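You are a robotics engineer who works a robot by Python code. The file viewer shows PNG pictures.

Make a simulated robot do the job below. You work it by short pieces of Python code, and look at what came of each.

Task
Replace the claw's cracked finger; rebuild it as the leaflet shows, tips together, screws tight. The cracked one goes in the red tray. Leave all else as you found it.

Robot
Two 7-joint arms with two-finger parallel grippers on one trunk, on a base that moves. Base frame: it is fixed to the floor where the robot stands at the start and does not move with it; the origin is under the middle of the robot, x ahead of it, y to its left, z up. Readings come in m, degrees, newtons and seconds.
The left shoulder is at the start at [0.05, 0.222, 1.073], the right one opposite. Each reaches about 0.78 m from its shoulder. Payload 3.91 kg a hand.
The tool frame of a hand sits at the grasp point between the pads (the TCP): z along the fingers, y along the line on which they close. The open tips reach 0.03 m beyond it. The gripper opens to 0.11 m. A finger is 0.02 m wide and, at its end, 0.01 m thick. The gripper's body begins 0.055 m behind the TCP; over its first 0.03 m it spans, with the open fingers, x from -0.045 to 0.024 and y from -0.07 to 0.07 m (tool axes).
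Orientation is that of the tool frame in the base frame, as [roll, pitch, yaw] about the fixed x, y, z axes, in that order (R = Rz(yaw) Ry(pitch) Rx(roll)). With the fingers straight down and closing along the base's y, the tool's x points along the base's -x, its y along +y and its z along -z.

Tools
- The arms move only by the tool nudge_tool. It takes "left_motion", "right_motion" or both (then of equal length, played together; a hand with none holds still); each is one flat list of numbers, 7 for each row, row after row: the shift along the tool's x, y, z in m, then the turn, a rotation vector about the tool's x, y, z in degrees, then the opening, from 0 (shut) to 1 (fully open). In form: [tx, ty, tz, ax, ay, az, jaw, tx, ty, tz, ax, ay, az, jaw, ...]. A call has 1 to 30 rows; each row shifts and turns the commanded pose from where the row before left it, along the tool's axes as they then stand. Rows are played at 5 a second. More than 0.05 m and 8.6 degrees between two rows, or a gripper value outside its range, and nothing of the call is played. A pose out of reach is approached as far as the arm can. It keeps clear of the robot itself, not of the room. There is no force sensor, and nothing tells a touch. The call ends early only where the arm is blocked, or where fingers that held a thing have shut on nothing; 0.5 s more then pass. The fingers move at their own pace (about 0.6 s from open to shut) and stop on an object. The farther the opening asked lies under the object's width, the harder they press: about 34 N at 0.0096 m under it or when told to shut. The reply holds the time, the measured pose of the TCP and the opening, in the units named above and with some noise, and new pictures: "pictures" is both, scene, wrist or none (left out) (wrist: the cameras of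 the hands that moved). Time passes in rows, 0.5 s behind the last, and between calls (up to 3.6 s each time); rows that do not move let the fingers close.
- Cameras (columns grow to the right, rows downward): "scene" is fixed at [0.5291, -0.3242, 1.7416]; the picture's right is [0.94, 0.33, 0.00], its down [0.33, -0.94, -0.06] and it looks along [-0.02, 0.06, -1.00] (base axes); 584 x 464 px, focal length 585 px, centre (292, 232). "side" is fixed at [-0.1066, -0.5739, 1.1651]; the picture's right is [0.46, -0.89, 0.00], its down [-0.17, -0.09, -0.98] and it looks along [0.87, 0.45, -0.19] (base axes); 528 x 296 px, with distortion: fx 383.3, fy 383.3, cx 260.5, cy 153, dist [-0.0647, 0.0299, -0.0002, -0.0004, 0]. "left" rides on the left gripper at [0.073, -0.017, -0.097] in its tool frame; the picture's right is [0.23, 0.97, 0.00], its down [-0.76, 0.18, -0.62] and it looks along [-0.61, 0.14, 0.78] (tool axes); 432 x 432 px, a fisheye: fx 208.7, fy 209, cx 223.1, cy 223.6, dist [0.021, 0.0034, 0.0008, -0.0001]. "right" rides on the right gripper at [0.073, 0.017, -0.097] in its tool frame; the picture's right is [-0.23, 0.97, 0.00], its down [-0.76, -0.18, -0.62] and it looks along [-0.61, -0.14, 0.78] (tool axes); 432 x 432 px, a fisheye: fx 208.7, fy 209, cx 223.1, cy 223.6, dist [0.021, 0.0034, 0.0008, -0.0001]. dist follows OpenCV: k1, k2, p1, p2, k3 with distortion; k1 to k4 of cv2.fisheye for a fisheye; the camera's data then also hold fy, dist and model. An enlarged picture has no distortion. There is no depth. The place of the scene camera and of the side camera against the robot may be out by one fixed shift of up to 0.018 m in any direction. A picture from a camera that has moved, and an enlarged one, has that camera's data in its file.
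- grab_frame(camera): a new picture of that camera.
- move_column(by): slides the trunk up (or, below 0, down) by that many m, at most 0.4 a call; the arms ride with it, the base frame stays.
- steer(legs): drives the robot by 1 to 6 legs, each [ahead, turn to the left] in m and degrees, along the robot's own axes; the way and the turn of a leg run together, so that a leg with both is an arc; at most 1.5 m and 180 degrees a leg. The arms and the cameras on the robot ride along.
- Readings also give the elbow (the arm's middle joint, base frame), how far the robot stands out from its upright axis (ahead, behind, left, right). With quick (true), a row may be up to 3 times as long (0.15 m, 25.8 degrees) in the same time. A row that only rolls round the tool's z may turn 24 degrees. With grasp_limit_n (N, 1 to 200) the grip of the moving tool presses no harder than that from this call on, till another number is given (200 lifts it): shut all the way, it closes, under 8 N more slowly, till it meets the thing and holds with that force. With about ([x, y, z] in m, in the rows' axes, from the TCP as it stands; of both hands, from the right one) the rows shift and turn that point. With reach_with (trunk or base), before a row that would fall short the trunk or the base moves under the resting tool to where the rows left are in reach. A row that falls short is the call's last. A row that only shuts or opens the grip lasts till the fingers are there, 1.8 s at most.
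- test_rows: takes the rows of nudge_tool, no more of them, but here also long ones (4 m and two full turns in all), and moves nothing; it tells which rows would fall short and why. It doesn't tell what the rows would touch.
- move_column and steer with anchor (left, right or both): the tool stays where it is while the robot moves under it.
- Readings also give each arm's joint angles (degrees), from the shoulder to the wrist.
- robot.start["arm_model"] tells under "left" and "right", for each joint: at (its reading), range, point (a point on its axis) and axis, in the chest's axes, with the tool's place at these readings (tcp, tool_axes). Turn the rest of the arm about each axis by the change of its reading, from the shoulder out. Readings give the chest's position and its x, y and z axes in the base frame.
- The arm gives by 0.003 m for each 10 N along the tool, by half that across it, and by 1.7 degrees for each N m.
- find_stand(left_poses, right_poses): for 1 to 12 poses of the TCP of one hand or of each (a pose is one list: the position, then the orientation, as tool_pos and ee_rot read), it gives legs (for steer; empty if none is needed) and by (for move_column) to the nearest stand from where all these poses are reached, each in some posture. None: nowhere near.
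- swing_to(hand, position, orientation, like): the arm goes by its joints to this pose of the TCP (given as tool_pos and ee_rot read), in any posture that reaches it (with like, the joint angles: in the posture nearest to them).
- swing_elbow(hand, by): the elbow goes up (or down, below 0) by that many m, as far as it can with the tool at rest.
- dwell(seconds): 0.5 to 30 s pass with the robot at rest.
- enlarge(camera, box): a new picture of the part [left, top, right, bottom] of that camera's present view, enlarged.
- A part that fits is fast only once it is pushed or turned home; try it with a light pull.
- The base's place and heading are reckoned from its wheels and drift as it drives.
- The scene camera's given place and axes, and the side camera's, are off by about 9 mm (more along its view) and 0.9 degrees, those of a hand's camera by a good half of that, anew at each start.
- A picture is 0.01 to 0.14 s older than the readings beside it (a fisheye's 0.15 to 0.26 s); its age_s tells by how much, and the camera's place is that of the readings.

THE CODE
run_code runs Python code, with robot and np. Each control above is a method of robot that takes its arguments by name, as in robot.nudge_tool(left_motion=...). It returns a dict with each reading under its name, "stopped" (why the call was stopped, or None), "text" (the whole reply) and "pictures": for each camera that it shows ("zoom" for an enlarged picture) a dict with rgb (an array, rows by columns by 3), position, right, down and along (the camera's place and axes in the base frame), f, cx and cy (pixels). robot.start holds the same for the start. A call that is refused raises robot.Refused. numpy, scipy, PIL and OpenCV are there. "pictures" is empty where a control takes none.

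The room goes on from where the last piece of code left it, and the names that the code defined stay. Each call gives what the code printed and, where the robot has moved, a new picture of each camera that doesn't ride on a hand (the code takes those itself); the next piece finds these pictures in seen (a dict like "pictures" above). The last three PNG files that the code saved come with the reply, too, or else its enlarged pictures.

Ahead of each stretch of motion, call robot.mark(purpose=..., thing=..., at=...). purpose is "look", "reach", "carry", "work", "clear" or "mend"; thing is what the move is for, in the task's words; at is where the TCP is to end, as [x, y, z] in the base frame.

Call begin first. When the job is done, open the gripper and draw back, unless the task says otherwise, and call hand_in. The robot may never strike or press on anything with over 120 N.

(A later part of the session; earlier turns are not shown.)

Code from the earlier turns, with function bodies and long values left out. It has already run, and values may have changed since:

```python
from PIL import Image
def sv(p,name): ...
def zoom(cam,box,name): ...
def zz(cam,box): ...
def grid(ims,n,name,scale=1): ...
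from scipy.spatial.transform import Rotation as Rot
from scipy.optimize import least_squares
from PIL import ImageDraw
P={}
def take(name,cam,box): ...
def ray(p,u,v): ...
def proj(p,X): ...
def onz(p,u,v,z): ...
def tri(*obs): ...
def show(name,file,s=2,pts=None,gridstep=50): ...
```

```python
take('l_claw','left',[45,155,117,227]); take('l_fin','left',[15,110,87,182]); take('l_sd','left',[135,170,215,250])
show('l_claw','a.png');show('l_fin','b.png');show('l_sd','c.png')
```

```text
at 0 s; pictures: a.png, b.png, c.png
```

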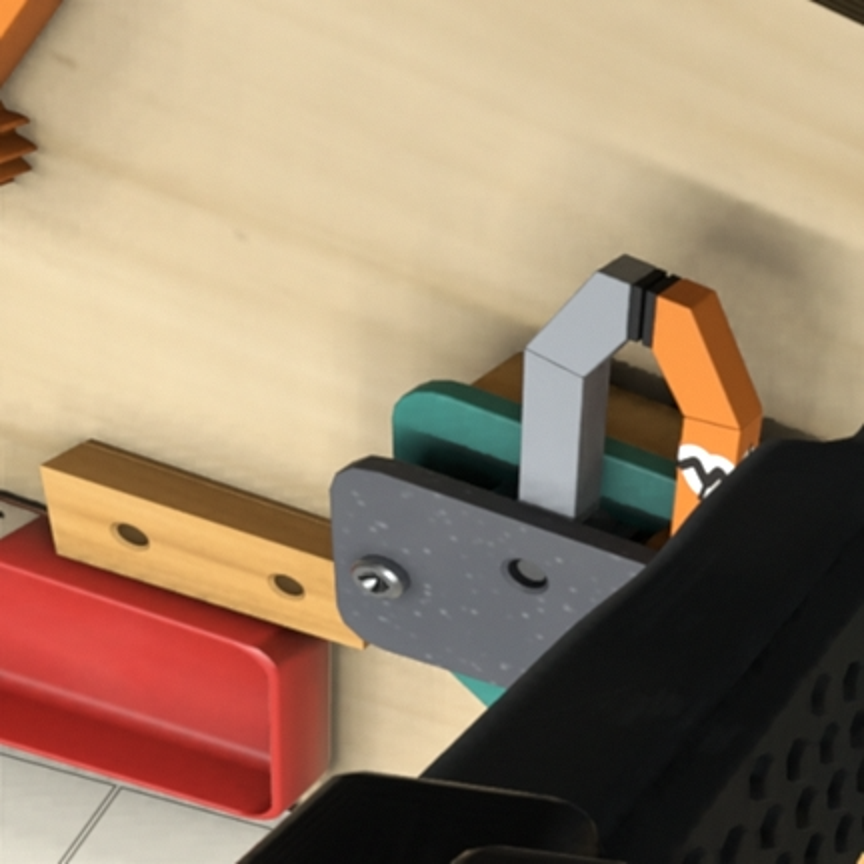

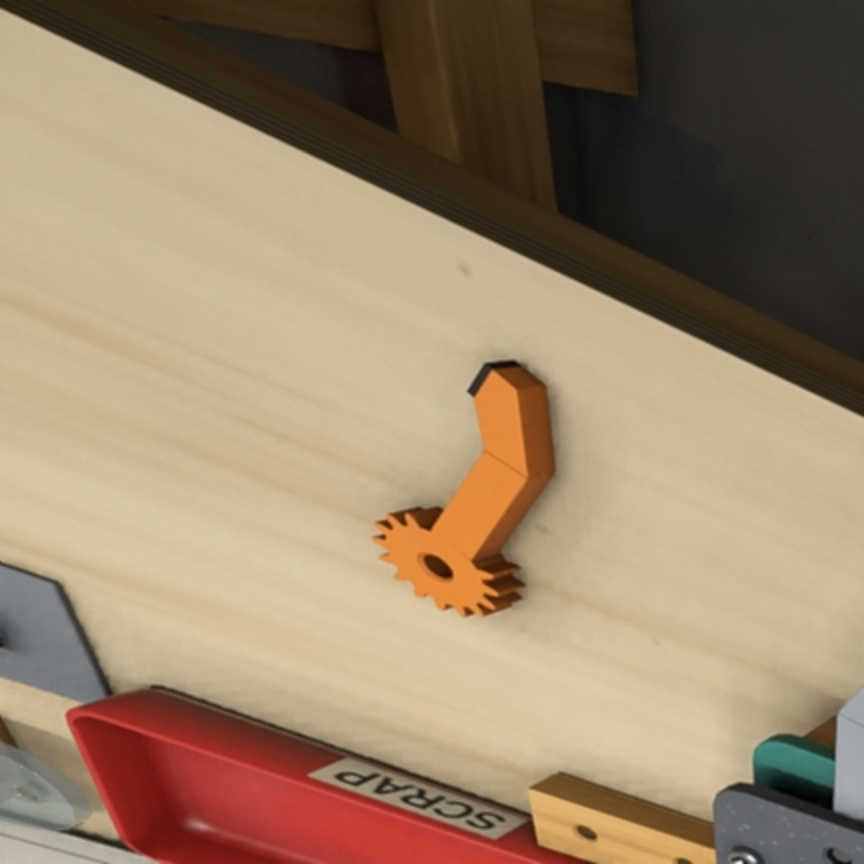

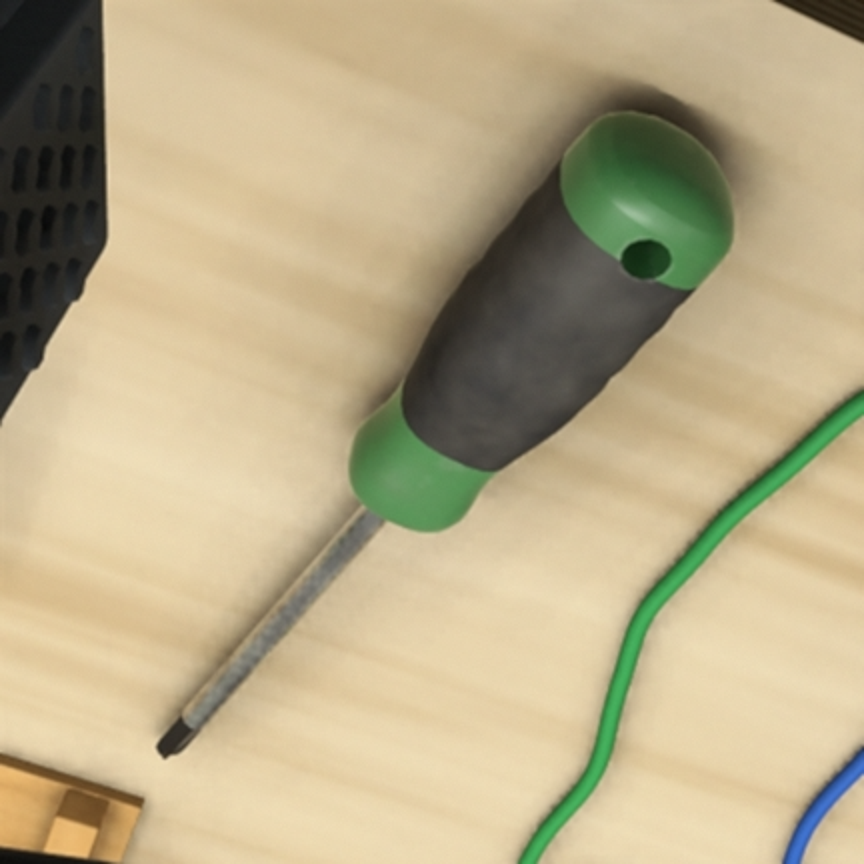

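```python
OBS={}
def add(pic,s=2,**kw):
    for k,(u,v) in kw.items(): OBS[(pic,k)]=(u/s,v/s)
add('s_claw',scA=(797,177),scB=(481,678),hA=(617,292),hB=(505,470),geo=(167,310),gei=(217,253),oeo=(318,72),oei=(290,141),oto=(135,53),gto=(73,153),tabf=(395,840),tabb=(512,912))
add('s_fin',sh=(343,541),seo=(217,246),sei=(166,287),sto=(86,157),bA=(1028,504),bB=(922,674),bfp=(1010,376),bbp=(1151,466),bfm=(800,711),bbm=(940,803),speck=(536,284),scB=(913,72))
add('d_claw',scA=(366,79),scB=(741,183),hA=(428,148),hB=(562,186),geo=(360,324),gei=(321,305),oeo=(181,264),oei=(232,278),oto=(120,320),gto=(197,348),tabf=(866,533),tabb=(945,497))
add('d_fin',sh=(629,390),seo=(294,433),sei=(332,462),sto=(174,494),bA=(607,90),bB=(768,137),bfp=(487,89),bbp=(577,47),bfm=(810,186),bbm=(893,139),speck=(365,347))
add('r0',scB=(227,553),hB=(362,501),hA=(507,501),geo=(362,288),gei=(416,294),oei=(513,294),oeo=(572,288),oto=(535,192),gto=(441,190),tabf=(105,379),tabb=(103,443))
add('r0b',sh=(318,467),seo=(447,298),sei=(393,286),sto=(443,183),bB=(497,769),bA=(636,769),bfm=(423,732),bfp=(706,732),bbm=(430,807),bbp=(704,807),speck=(575,452))
add('l_claw',scB=(374,580),hB=(528,574),geo=(526,348),gei=(583,377),oei=(684,418),oeo=(741,428),bB=(132,535),bA=(288,585),bfm=(41,466),bbm=(57,553),speck=(242,236))
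add('l_fin',sh=(437,567),seo=(527,477),sei=(484,453),sto=(516,386))
add('l_sd',sdh=(646,259),sdt=(163,753)); add('s_sd',sdh=(176,112),sdt=(870,886)); add('d_sd',sdh=(170,287))
CAMS=['scene','side','left','right']
CAL={c:np.zeros(6) for c in CAMS}
def corr(p,cal=None):
    if isinstance(p,str): p=P[p]
    c=CAL[p['cam']] if cal is None else cal
    M=np.array([p['right'],p['down'],p['along']]).T
    q=dict(p); q['position']=np.array(p['position'])+M@c[:3]
    M2=M@Rot.from_rotvec(c[3:]).as_matrix(); q['right'],q['down'],q['along']=M2.T
    return q
def BA():
    global PT
    names=sorted({k for _,k in OBS}); names=[n for n in names if len({tuple(np.round(P[p]['position'],2)) for p,k in OBS if k==n})>1]
    X0=[tri(*[(p,*uv) for (p,k),uv in OBS.items() if k==n])[0] for n in names]
    def f(x):
        cal={c:x[6*i:6*i+6] for i,c in enumerate(CAMS)}; X=dict(zip(names,x[24:].reshape(-1,3))); r=[]
        cp={p:corr(p,cal[P[p]['cam']]) for p in {p for p,_ in OBS}}
        for (p,k),uv in OBS.items():
            if k in X: r+=list((proj(cp[p],X[k])-uv)/0.7)
        for c in CAMS:
            s=(0.011,np.radians(0.6)) if c in('scene','side') else (0.003,np.radians(0.35))
            r+=list(cal[c][:3]/s[0])+list(cal[c][3:]/s[1])
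        return np.array(r)
    s=least_squares(f,np.r_[np.zeros(24),np.ravel(X0)],x_scale=0.001)
    for i,c in enumerate(CAMS): CAL[c]=s.x[6*i:6*i+6]; print(c,CAL[c][:3]*1000,np.degrees(CAL[c][3:]))
    PT=dict(zip(names,s.x[24:].reshape(-1,3))); print('rms',np.sqrt(np.mean(s.fun**2)),abs(s.fun).max())
    for n in names: print(n,PT[n])
BA()
take('rf1','right',[95,185,165,255]);take('rf2','right',[265,150,335,220]);take('lf1','left',[100,150,170,220]);take('lf2','left',[265,180,335,250])
grid([P[n]['rgb'] for n in('rf1','rf2','lf1','lf2')],2,'a.png',1.5)
```

```text
scene [-0.8502 -8.5525 -7.7398] [-0.8362 -0.8036  1.0762]
side [  6.9161  -7.3668 -13.8618] [-0.1203  0.1458 -0.7027]
left [-2.754  -0.1083 -2.9234] [0.3021 0.4301 0.2849]
right [ 3.8171 -1.2757  3.5528] [-0.3989  0.3841 -0.0144]
rms 0.65055662846311 2.049771661708308
bA [ 0.6176 -0.3357  0.8688]
bB [ 0.6089 -0.3705  0.8693]
bbm [ 0.6189 -0.3915  0.8698]
bbp [ 0.6366 -0.3224  0.8686]
bfm [ 0.5903 -0.3841  0.8696]
bfp [ 0.6076 -0.3149  0.8685]
gei [ 0.5126 -0.22    0.9028]
geo [ 0.5079 -0.2307  0.9029]
gto [ 0.4861 -0.212   0.9024]
hA [ 0.5733 -0.2073  0.9106]
hB [ 0.5653 -0.239   0.911 ]
oei [ 0.5179 -0.1997  0.9023]
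oeo [ 0.5187 -0.188   0.9022]
oto [ 0.4905 -0.194   0.9026]
scA [ 0.594  -0.1823  0.9141]
scB [ 0.5714 -0.2711  0.9153]
sdh [ 0.5174 -0.0273  0.8808]
sdt [ 0.6836 -0.1174  0.856 ]
sei [ 0.4581 -0.3474  0.8649]
seo [ 0.4642 -0.3377  0.8646]
sh [ 0.5028 -0.3807  0.8656]
speck [ 0.5216 -0.3261  0.8531]
sto [ 0.4363 -0.3297  0.8645]
tabb [ 0.5915 -0.303   0.8561]
tabf [ 0.5694 -0.2975  0.8562]
at 0 s; pictures: a.png
```

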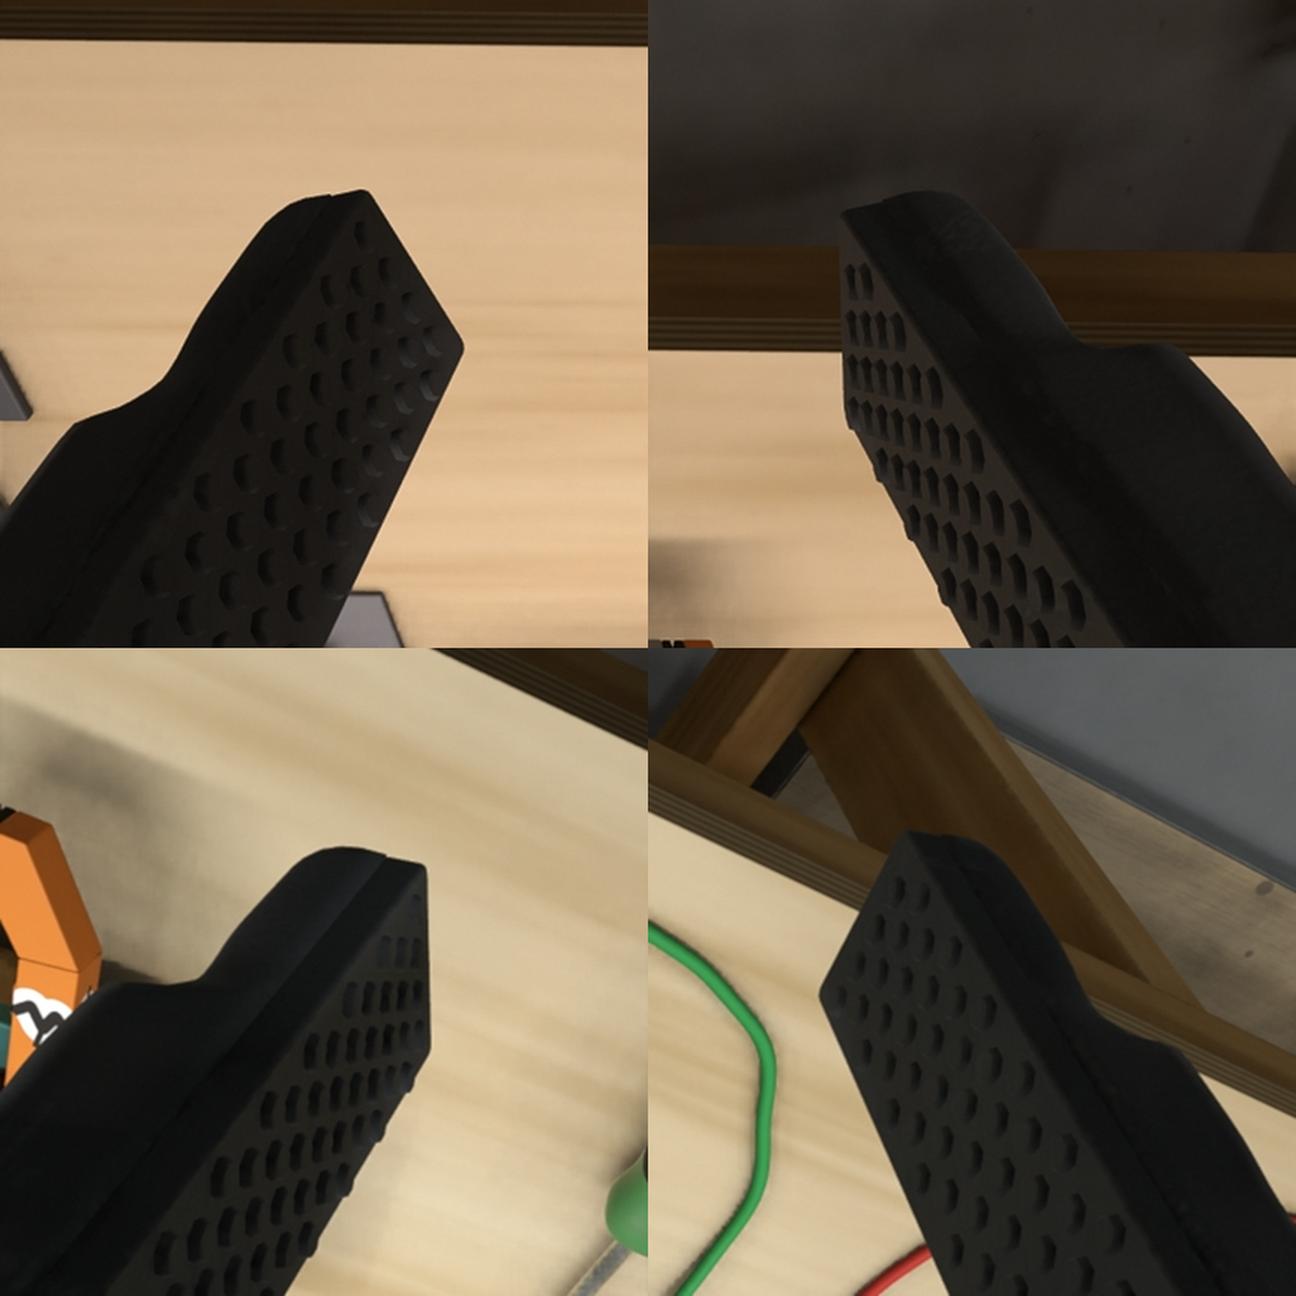

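```python
r=robot.grab_frame(camera='right'); print({k:v for k,v in r.items() if k!='pictures'}, r['pictures']['right']['position'])
take('s_edge','scene',[290,20,410,116]); take('s_rest','scene',[410,160,530,256])
take('l_edge','left',[150,130,250,230])
show('s_edge','a.png'); show('s_rest','b.png'); show('l_edge','c.png')
sc=dict(robot.start['pictures']['scene']); sc['cam']='scene'; P['scene0']=sc
for n,uv,z in [('edge',(380,0),.853),('edge',(80,464),.853),('leaf',(504,186),.855),('leaf',(362,423),.855),('tray',(369,297),.878),('tray',(409,322),.878),('tray',(335,432),.878),('tray',(293,405),.878)]:
    print(n,onz(corr('scene0'),*uv,z))
```

```text
{'stopped': None, 'text': 'taken', 'taken': ''} [ 0.2396 -0.2362  1.1889]
edge [0.5174 0.1041 0.853 ]
edge [ 0.3049 -0.7168  0.853 ]
leaf [ 0.7859 -0.1148  0.855 ]
leaf [ 0.6902 -0.5231  0.855 ]
tray [ 0.6393 -0.3394  0.878 ]
tray [ 0.7065 -0.3559  0.878 ]
tray [ 0.6525 -0.5427  0.878 ]
tray [ 0.5818 -0.525   0.878 ]
at 0 s; pictures: a.png, b.png, c.png
```

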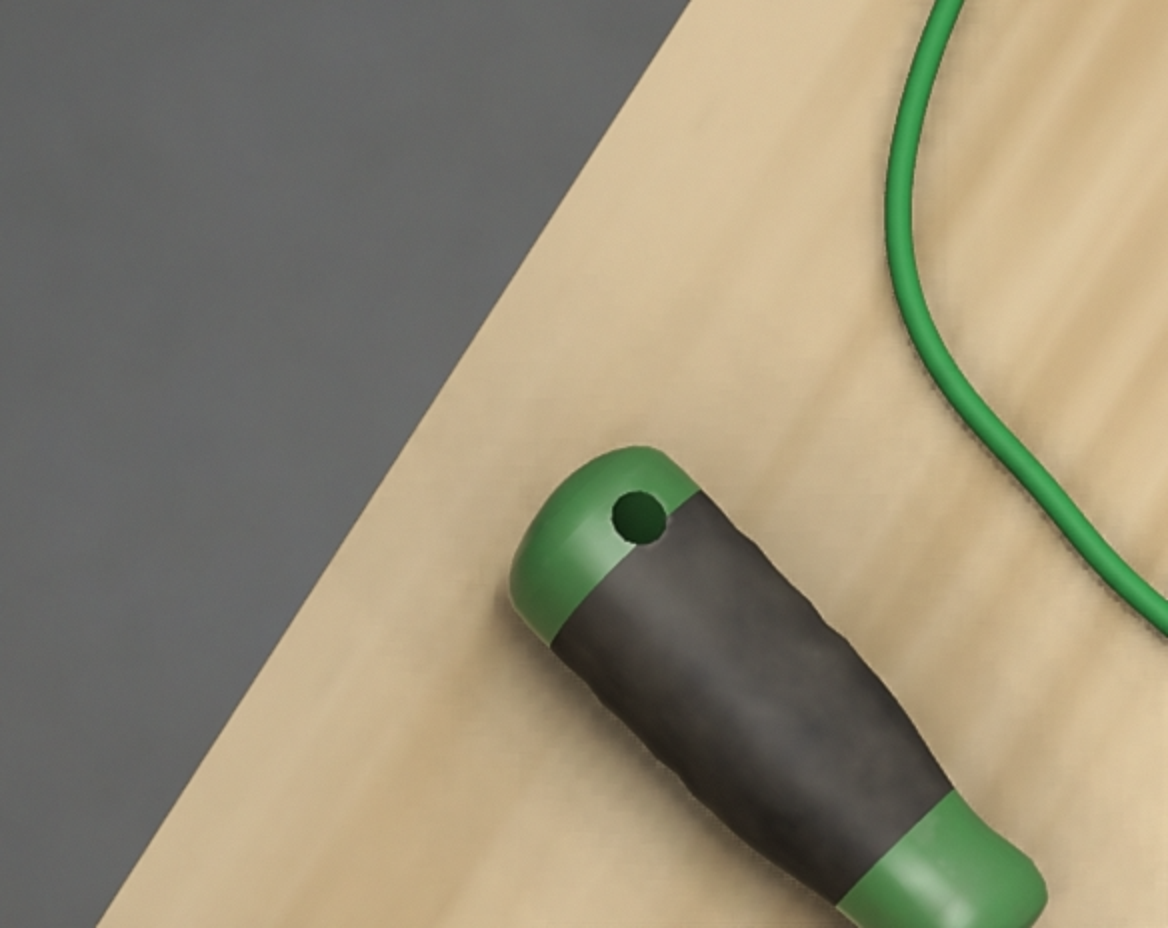

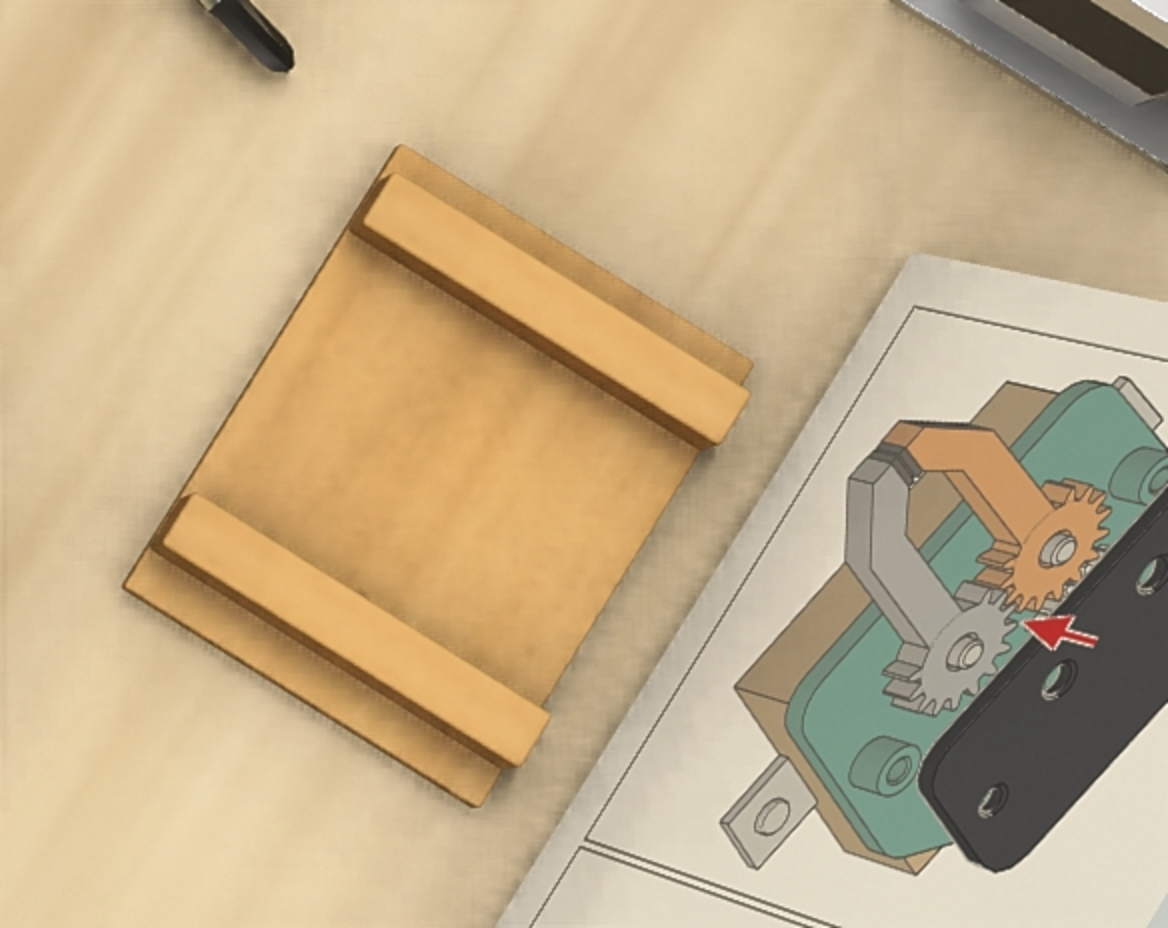

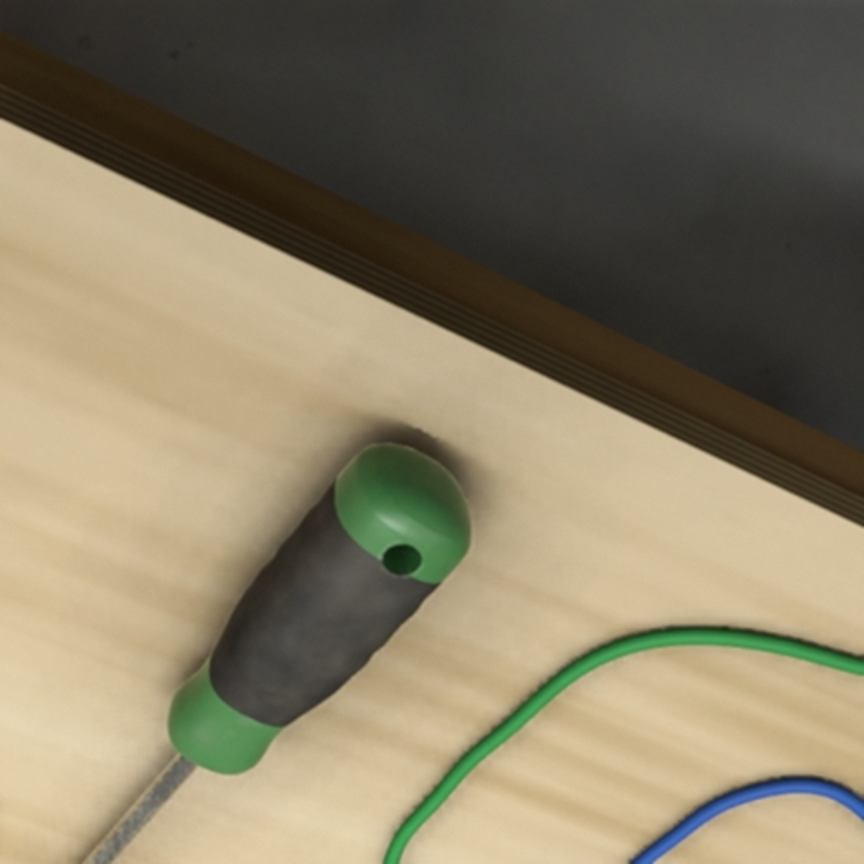

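```python
def line_from(obs,s=2):
    ns=[];os_=[]
    for p,a,b in obs:
        q=corr(p) if isinstance(p,str) else p
        o,d1=ray(q,a[0]/s,a[1]/s);_,d2=ray(q,b[0]/s,b[1]/s); n=np.cross(d1,d2); n/=np.linalg.norm(n); ns.append(n); os_.append(n@o)
    ns=np.array(ns); d=np.linalg.svd(ns)[2][-1]
    return ns,np.array(os_),d
ns,cs,d=line_from([('s_sd',(490,492),(813,827)),('l_sd',(373,514),(189,724)),('d_sd',(610,298),(962,248))])
d*=np.sign(d[0]); 
def atd(s): 
    A=np.vstack([ns,d]);b=np.r_[cs,s]; X=np.linalg.lstsq(A,b,rcond=None)[0]; return X,(A@X-b)*1000
print(d,np.degrees(np.arctan2(d[1],d[0])),np.degrees(np.arcsin(d[2])))
X0,res=atd(d@np.array([0.6,-0.07,0.86])); print(X0,res)
def along(p,u,v):
    o,r=ray(corr(p),u/2,v/2); t=np.linalg.lstsq(np.array([d,-r]).T,o-X0,rcond=None)[0]; n=np.cross(d,r);n/=np.linalg.norm(n); return round(t[0],4),round((o-X0)@n,4)
for n,uv in dict(butt=(104,87),tip=(871,887),front=(490,492),g1=(229,89),g2=(100,222),m1=(352,213),m2=(216,346),n1=(446,346),n2=(345,445),f1=(515,410),f2=(405,515)).items(): print(n,along('s_sd',*uv))
for n,uv in dict(g1=(195,283),g2=(220,441),m1=(330,264),m2=(350,420),n1=(487,262),n2=(507,375),f1=(555,247),f2=(575,371)).items(): print('side',n,along('d_sd',*uv))
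for n,uv in dict(g1=(561,162),g2=(696,289),m1=(470,268),m2=(610,380),n1=(402,388),n2=(496,472)).items(): print('left',n,along('l_sd',*uv))
e1=onz(corr('s_edge'),692/2,0,.8531);e2=onz(corr('s_edge'),97/2,464,.8531);print(e1,e2,np.degrees(np.arctan2(*(e1-e2)[:2])))
print(onz(corr('l_edge'),0,118/2,.8531),onz(corr('l_edge'),432,526/2,.8531))
butt=X0+d*along('s_sd',104,87)[0]; print('butt',butt)
th=-np.arctan2(*(e1-e2)[:2]); U=np.array([np.cos(th),np.sin(th),0]); print('butt past edge',(butt-e1)@U)
# rest rails
print(tri((corr('s_rest'),718/2,446/2),(corr('d_claw'),632/2,71/2)),tri((corr('s_rest'),518/2,767/2),(corr('d_claw'),840/2,127/2)))
```

```text
[ 0.8858 -0.4599 -0.0616] -27.43988151089892 -3.5313051570414604
[ 0.5985 -0.0731  0.8616] [ 0.08   -0.0777 -0.0041  0.0002]
butt (np.float64(-0.1079), np.float64(0.0008))
tip (np.float64(0.0965), np.float64(-0.0001))
front (np.float64(-0.005), np.float64(0.0001))
g1 (np.float64(-0.0912), np.float64(0.0165))
g2 (np.float64(-0.091), np.float64(-0.0165))
m1 (np.float64(-0.0592), np.float64(0.0169))
m2 (np.float64(-0.0597), np.float64(-0.017))
n1 (np.float64(-0.0298), np.float64(0.0125))
n2 (np.float64(-0.0299), np.float64(-0.0127))
f1 (np.float64(-0.0125), np.float64(0.0134))
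f2 (np.float64(-0.0129), np.float64(-0.0137))
side g1 (np.float64(-0.0887), np.float64(0.014))
side g2 (np.float64(-0.0872), np.float64(-0.0165))
side m1 (np.float64(-0.0609), np.float64(0.0142))
side m2 (np.float64(-0.0604), np.float64(-0.0163))
side n1 (np.float64(-0.0276), np.float64(0.0105))
side n2 (np.float64(-0.0262), np.float64(-0.0123))
side f1 (np.float64(-0.0125), np.float64(0.0117))
side f2 (np.float64(-0.0113), np.float64(-0.0135))
left g1 (np.float64(-0.0905), np.float64(-0.0161))
left g2 (np.float64(-0.0895), np.float64(0.0168))
left m1 (np.float64(-0.0602), np.float64(-0.0165))
left m2 (np.float64(-0.0618), np.float64(0.0166))
left n1 (np.float64(-0.028), np.float64(-0.0118))
left n2 (np.float64(-0.0271), np.float64(0.0125))
[0.4992 0.0649 0.8531] [ 0.4552 -0.1081  0.8531] 14.283101784749007
[ 0.4501 -0.1224  0.8531] [0.4998 0.0792 0.8531]
butt [ 0.5029 -0.0235  0.8682]
butt past edge 0.02536878178736212
(array([ 0.7634, -0.1553,  0.8646]), [0.19, 0.19]) (array([ 0.7488, -0.213 ,  0.8651]), [0.11, 0.11])
at 0 s; pictures: none, as the robot has not moved
```

```python
take('s_grip','scene',[40,60,230,225]); take('d_grip','side',[90,40,300,175]); take('s_body','scene',[0,0,290,230])
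show('s_grip','a.png'); show('d_grip','b.png',3); show('s_body','c.png')
```

```text
at 0 s; pictures: a.png, b.png, c.png
```

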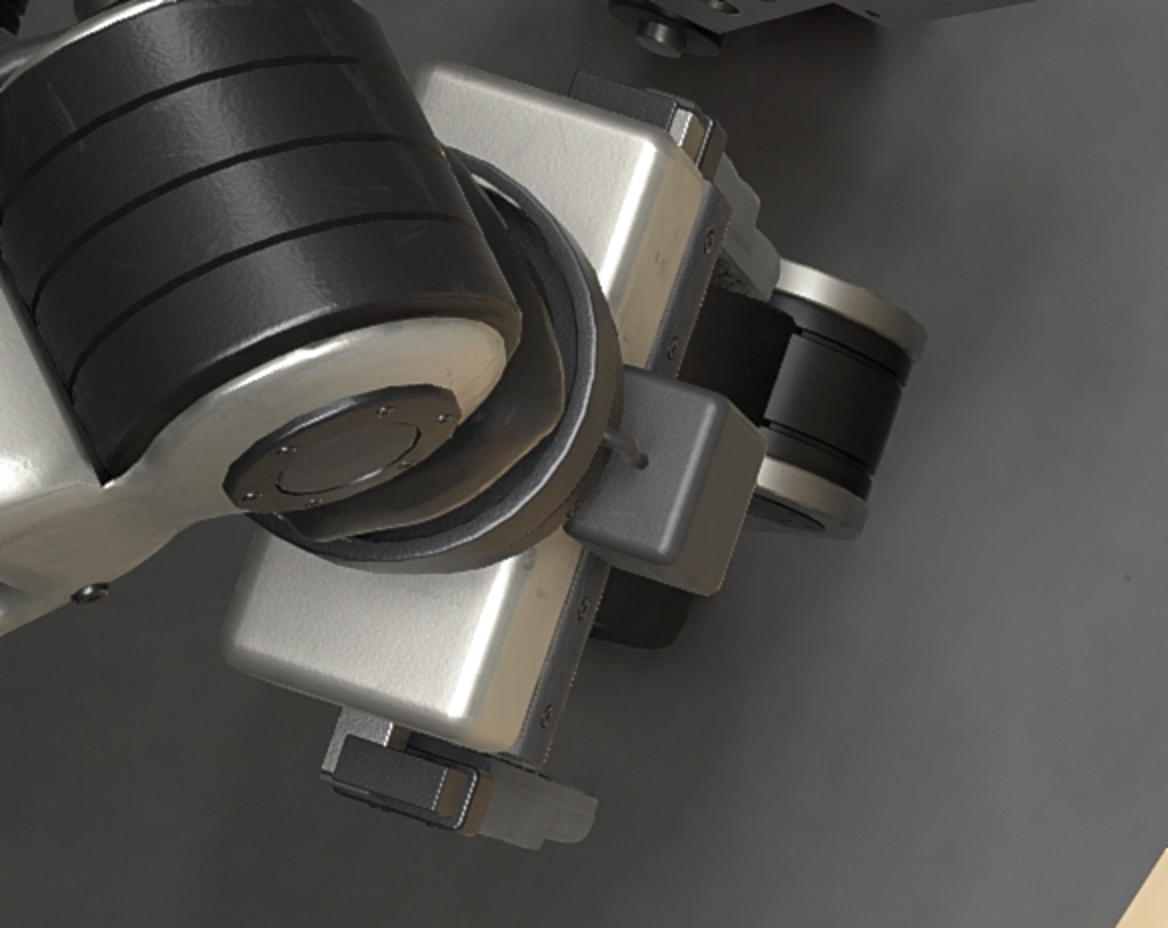

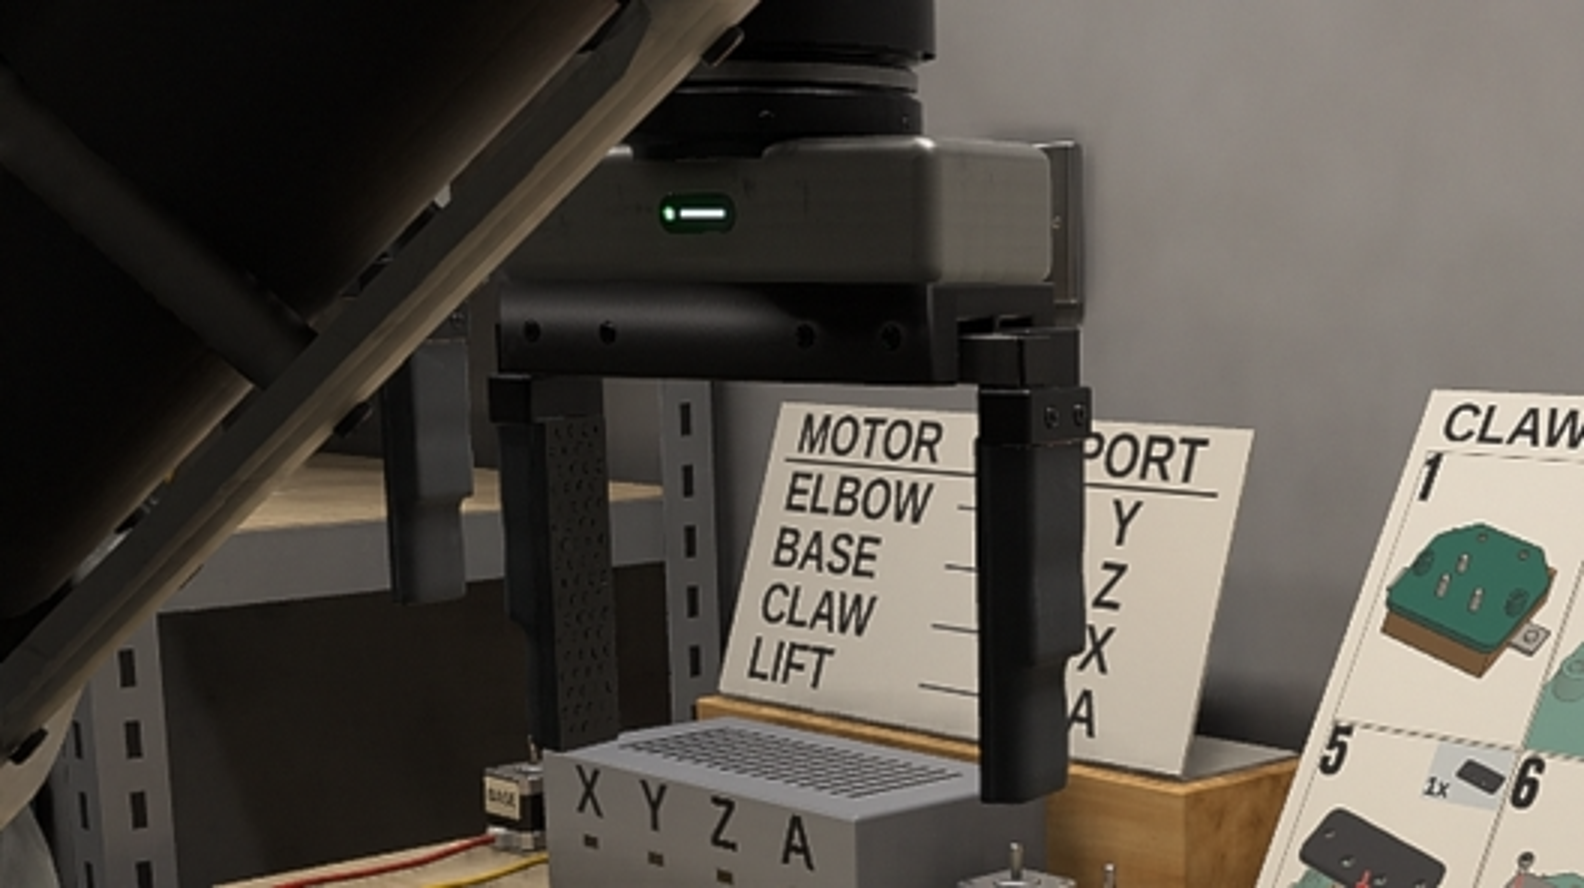

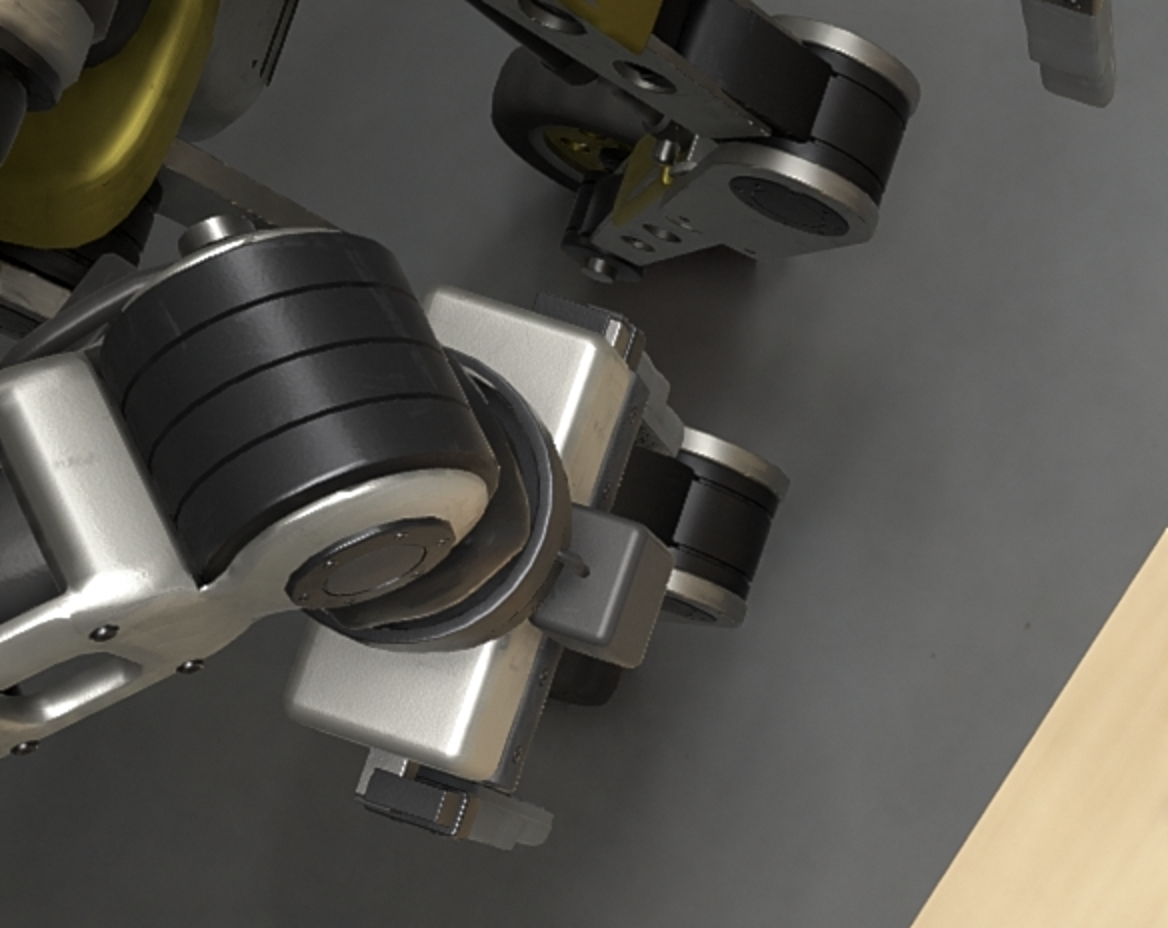

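```python
take('r_knee','right',[200,0,350,100]); take('l_knee','left',[170,0,320,100])
grid([P['r_knee']['rgb'],P['l_knee']['rgb']],2,'a.png',2)
def Rdown(yawx):  # tool z down, tool x at this yaw
    a=np.radians(yawx); x=np.array([np.cos(a),np.sin(a),0]); z=np.array([0,0,-1.]); return np.array([x,np.cross(z,x),z]).T
def Rzx(z,xh):
    z=np.array(z,float);z/=np.linalg.norm(z); x=np.array(xh,float); x=x-z*(x@z); x/=np.linalg.norm(x); return np.array([x,np.cross(z,x),z]).T
def eul(R): return [float(a) for a in Rot.from_matrix(R).as_euler('xyz',degrees=True)]
def Re(e): return Rot.from_euler('xyz',e,degrees=True).as_matrix()
def pose(p,R): return [float(a) for a in p]+eul(R)
sd_d=d.copy(); sd_butt=butt.copy()
Rg=Rzx(sd_d,[0,0,1]); pg=sd_butt+0.013*sd_d
L=[pose([.594,-.182,1.125],Rdown(180)),pose([.571,-.271,1.125],Rdown(180)),pose([.609,-.37,1.10],Rdown(180)),pose([.618,-.336,1.06],Rdown(180))]
Rr=[pose([.582,-.227,.935],Rdown(76)),pose([.725,-.171,.895],Rdown(76)),pose([.725,-.171,.96],Rdown(76)),pose([.478,-.358,.885],Rdown(-42)),pose([.64,-.44,.9],Rdown(-104)),pose([.54,-.2,.92],Rdown(-14))]
print(robot.find_stand(left_poses=L,right_poses=Rr)['text'])
print(robot.find_stand(left_poses=L+[pose(pg,Rg)],right_poses=Rr)['text'])
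```

```text
legs: [[0.0, -45.0], [0.3182, 0.0], [0.0, 45.0]]
by: 0.1
legs: [[0.0, -45.0], [0.3182, 0.0], [0.0, 45.0]]
by: 0.1
at 0 s; pictures: scene, side, a.png
```

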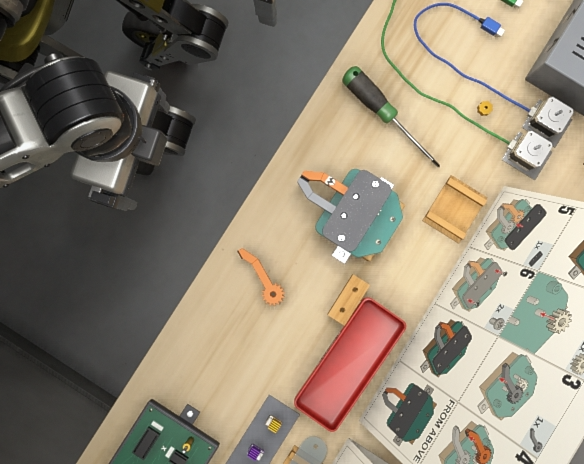

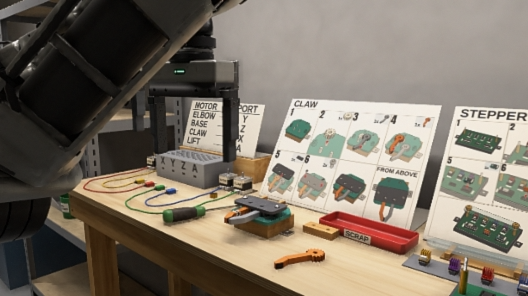

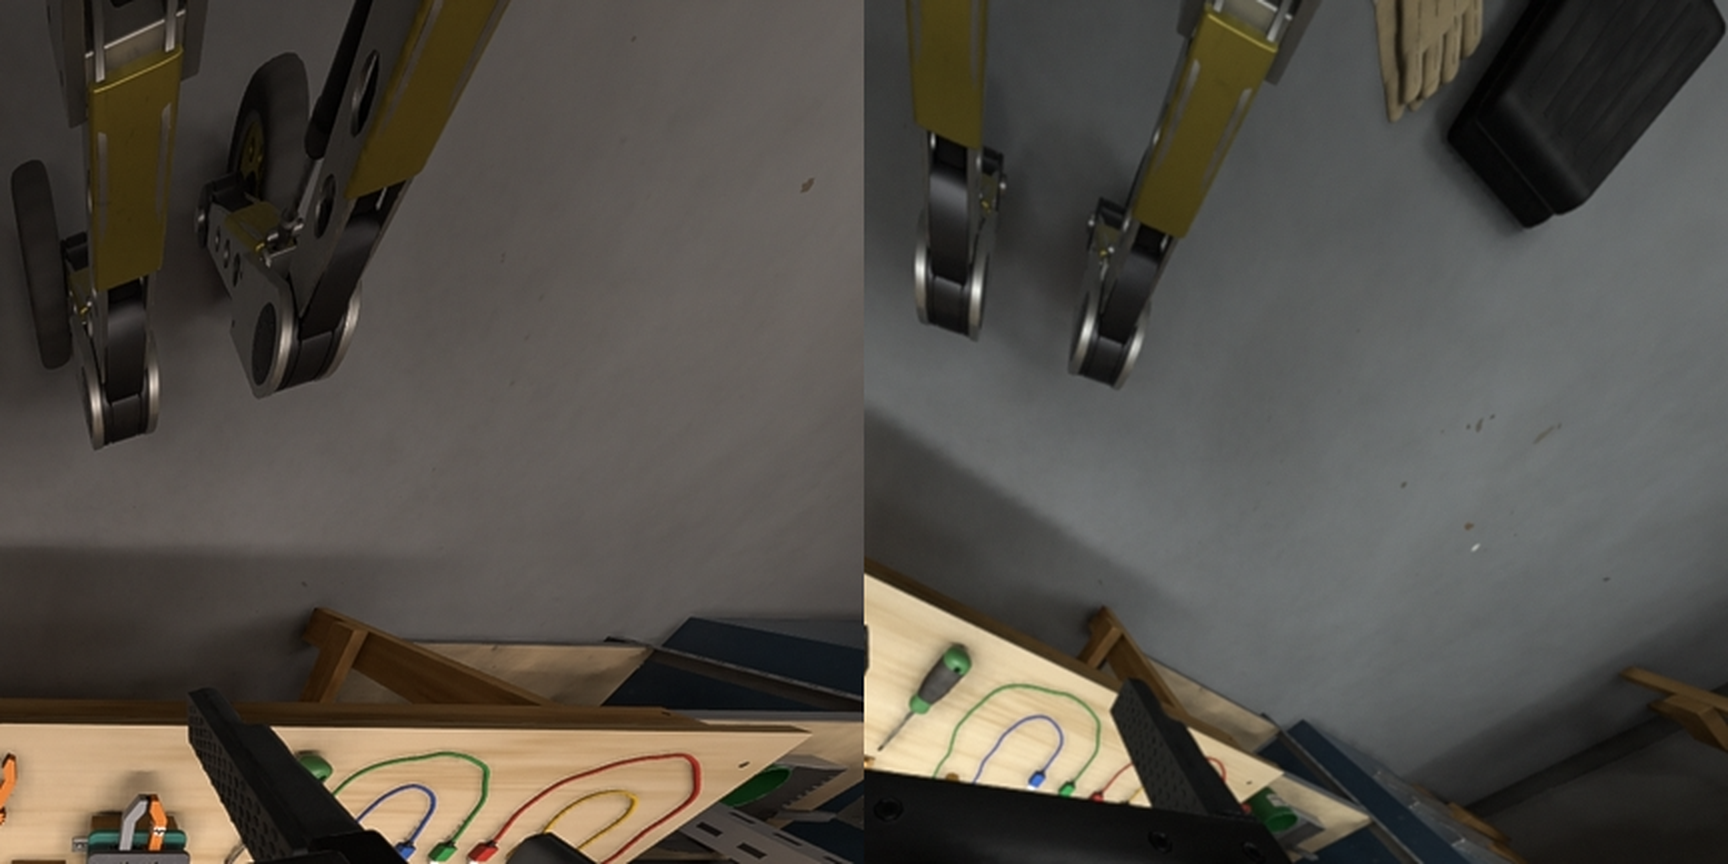

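```python
print('knee',tri((corr('r_knee'),125/2,440/2),(corr('l_knee'),(948-864)/2,330/2)),'thigh',tri((corr('r_knee'),137/2,78/2),(corr('l_knee'),(946-864)/2,-60/2)))
AM=robot.start['arm_model']
def fk(h,q):
    m=AM[h]; R=np.eye(3); t=np.zeros(3); pts=[]
    for i in range(7):
        a=np.array(m['axis'][i]);a/=np.linalg.norm(a); p=np.array(m['point'][i]); pts.append(R@p+t)
        Ri=Rot.from_rotvec(a*np.radians(q[i]-m['at'][i])).as_matrix()
        t=R@(p-Ri@p)+t; R=R@Ri
    return R@np.array(m['tcp'])+t, R@np.array(m['tool_axes']).T, pts
def ik(h,p,R,q0,w=1e-5):
    lo,hi=np.array(AM[h]['range']).T
    def f(q):
        pp,RR,_=fk(h,q); return np.r_[pp-p,0.2*Rot.from_matrix(RR@R.T).as_rotvec(),w*(q-q0)]
    s=least_squares(f,np.clip(q0,lo+1.1,hi-1.1),bounds=(lo+1,hi-1)); return s.x,np.linalg.norm(s.fun[:6])
def tochest(st,p,R):
    Rc=Rot.from_euler('z',st[2],degrees=True).as_matrix(); return Rc.T@(np.array(p)-np.array([st[0],st[1],st[3]])),Rc.T@R
np.set_printoptions(linewidth=200)
for st in [(0.22,-0.17,-14,1.22),(0.215,-0.18,-5,1.22)]:
    print(st,'edge',(e2-np.array([st[0],st[1],0]))@U)
    for h,PS in(('left',L+[pose(pg,Rg),pose(pg-0.06*sd_d,Rg)]),('right',Rr)):
        for ps in PS:
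            p,R=tochest(st,ps[:3],Re(ps[3:])); q,e=ik(h,p,R,np.array(AM[h]['at']))
            if e>1e-3: q,e=ik(h,p,R,np.array([0,30,0,90,0,0,0.]))
            pts=fk(h,q)[2]; print(h,np.round(ps[:3],3),np.round(q),round(e,4),'elbow',pts[3],'dist',round(np.linalg.norm(pts[5]-pts[1]),3))
```

```text
knee (array([ 0.2011, -0.1311,  0.4415]), [0.98, 0.98]) thigh (array([ 0.0291, -0.1273,  0.6364]), [9.1, 9.1])
(0.22, -0.17, -14, 1.22) edge 0.21265628125435454
left [ 0.594 -0.182  1.125] [ 99.  31. -81. 112. -78. 100. -83.] 0.0 elbow [0.3122 0.3577 0.043 ] dist 0.36
left [ 0.571 -0.271  1.125] [100.  13. -83. 101. -79.  98. -77.] 0.0 elbow [0.3394 0.2714 0.053 ] dist 0.404
left [ 0.609 -0.37   1.1  ] [ 98.  -5. -87.  71. -83.  95. -89.] 0.0 elbow [0.3414 0.1747 0.0424] dist 0.5
left [ 0.618 -0.336  1.06 ] [ 94.   2. -89.  80. -87.  92. -88.] 0.0 elbow [0.3476 0.2127 0.0187] dist 0.474
left [ 0.514 -0.029  0.867] [  6.  62. -93. 116. -92. -77. -54.] 0.0 elbow [ 0.0643  0.4748 -0.158 ] dist 0.343
left [ 0.461 -0.002  0.871] [   3.   64. -102.  116.  -98.  -86.  -54.] 0.0 elbow [ 0.0542  0.4802 -0.1497] dist 0.342
right [ 0.582 -0.227  0.935] [  12.  -22.  -31.  102.  -14. -114.  118.] 0.0403 elbow [ 0.1248 -0.1011 -0.2621] dist 0.401
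right [ 0.725 -0.171  0.895] [ 67. -22. -72.  32.  56. -85. 142.] 0.0001 elbow [ 0.2997 -0.0932 -0.0999] dist 0.574
right [ 0.725 -0.171  0.96 ] [ 66. -22. -55.  41.  42. -98. 142.] 0.0 elbow [ 0.3021 -0.0962 -0.0978] dist 0.563
right [ 0.478 -0.358  0.885] [  32.   36.  -60.  126.   47. -106.  -81.] 0.0 elbow [ 0.1907 -0.3811 -0.2096] dist 0.303
right [ 0.64 -0.44  0.9 ] [  39.   20.  -37.   89.   39. -109.  -54.] 0.0 elbow [ 0.2418 -0.3145 -0.209 ] dist 0.447
right [ 0.54 -0.2   0.92] [  48.    4.  -72.  103.   50. -109.  -95.] 0.0 elbow [ 0.2768 -0.225  -0.1938] dist 0.396
(0.215, -0.18, -5, 1.22) edge 0.21503459183047902
left [ 0.594 -0.182  1.125] [ 99.  21. -81. 104. -79.  99. -91.] 0.0 elbow [0.331  0.3115 0.0452] dist 0.391
left [ 0.571 -0.271  1.125] [100.   4. -83.  93. -79.  97. -85.] 0.0 elbow [0.3432 0.2256 0.055 ] dist 0.431
left [ 0.609 -0.37   1.1  ] [ 99. -16. -87.  61. -83.  95. -98.] 0.0 elbow [0.327  0.1206 0.0443] dist 0.525
left [ 0.618 -0.336  1.06 ] [ 94.  -8. -89.  70. -86.  91. -96.] 0.0 elbow [0.3406 0.1585 0.0213] dist 0.501
left [ 0.514 -0.029  0.867] [ 11.  61. -91. 115. -92. -65. -53.] 0.0 elbow [ 0.0806  0.4718 -0.1605] dist 0.347
left [ 0.461 -0.002  0.871] [  11.   65. -103.  117.  -98.  -74.  -51.] 0.0 elbow [ 0.0744  0.4832 -0.1423] dist 0.341
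right [ 0.582 -0.227  0.935] [   8.  -22.  -25.  108.  -20. -114.  116.] 0.0428 elbow [ 0.1068 -0.103  -0.2675] dist 0.376
right [ 0.725 -0.171  0.895] [  49.  -22.  -25.   48.    5. -100.  132.] 0.0 elbow [ 0.2665 -0.1029 -0.167 ] dist 0.551
right [ 0.725 -0.171  0.96 ] [  53.  -22.  -25.   55.    8. -110.  134.] 0.0 elbow [ 0.2781 -0.1028 -0.1506] dist 0.538
right [ 0.478 -0.358  0.885] [  26.   43.  -55.  131.   47. -104.  -75.] 0.0 elbow [ 0.1595 -0.4115 -0.2029] dist 0.278
right [ 0.64 -0.44  0.9 ] [  34.   31.  -34.   97.   45. -108.  -47.] 0.0 elbow [ 0.2085 -0.367  -0.2071] dist 0.417
right [ 0.54 -0.2   0.92] [  47.   11.  -69.  108.   51. -110.  -89.] 0.0 elbow [ 0.27   -0.2611 -0.1977] dist 0.376
at 0 s; pictures: none, as the robot has not moved
```

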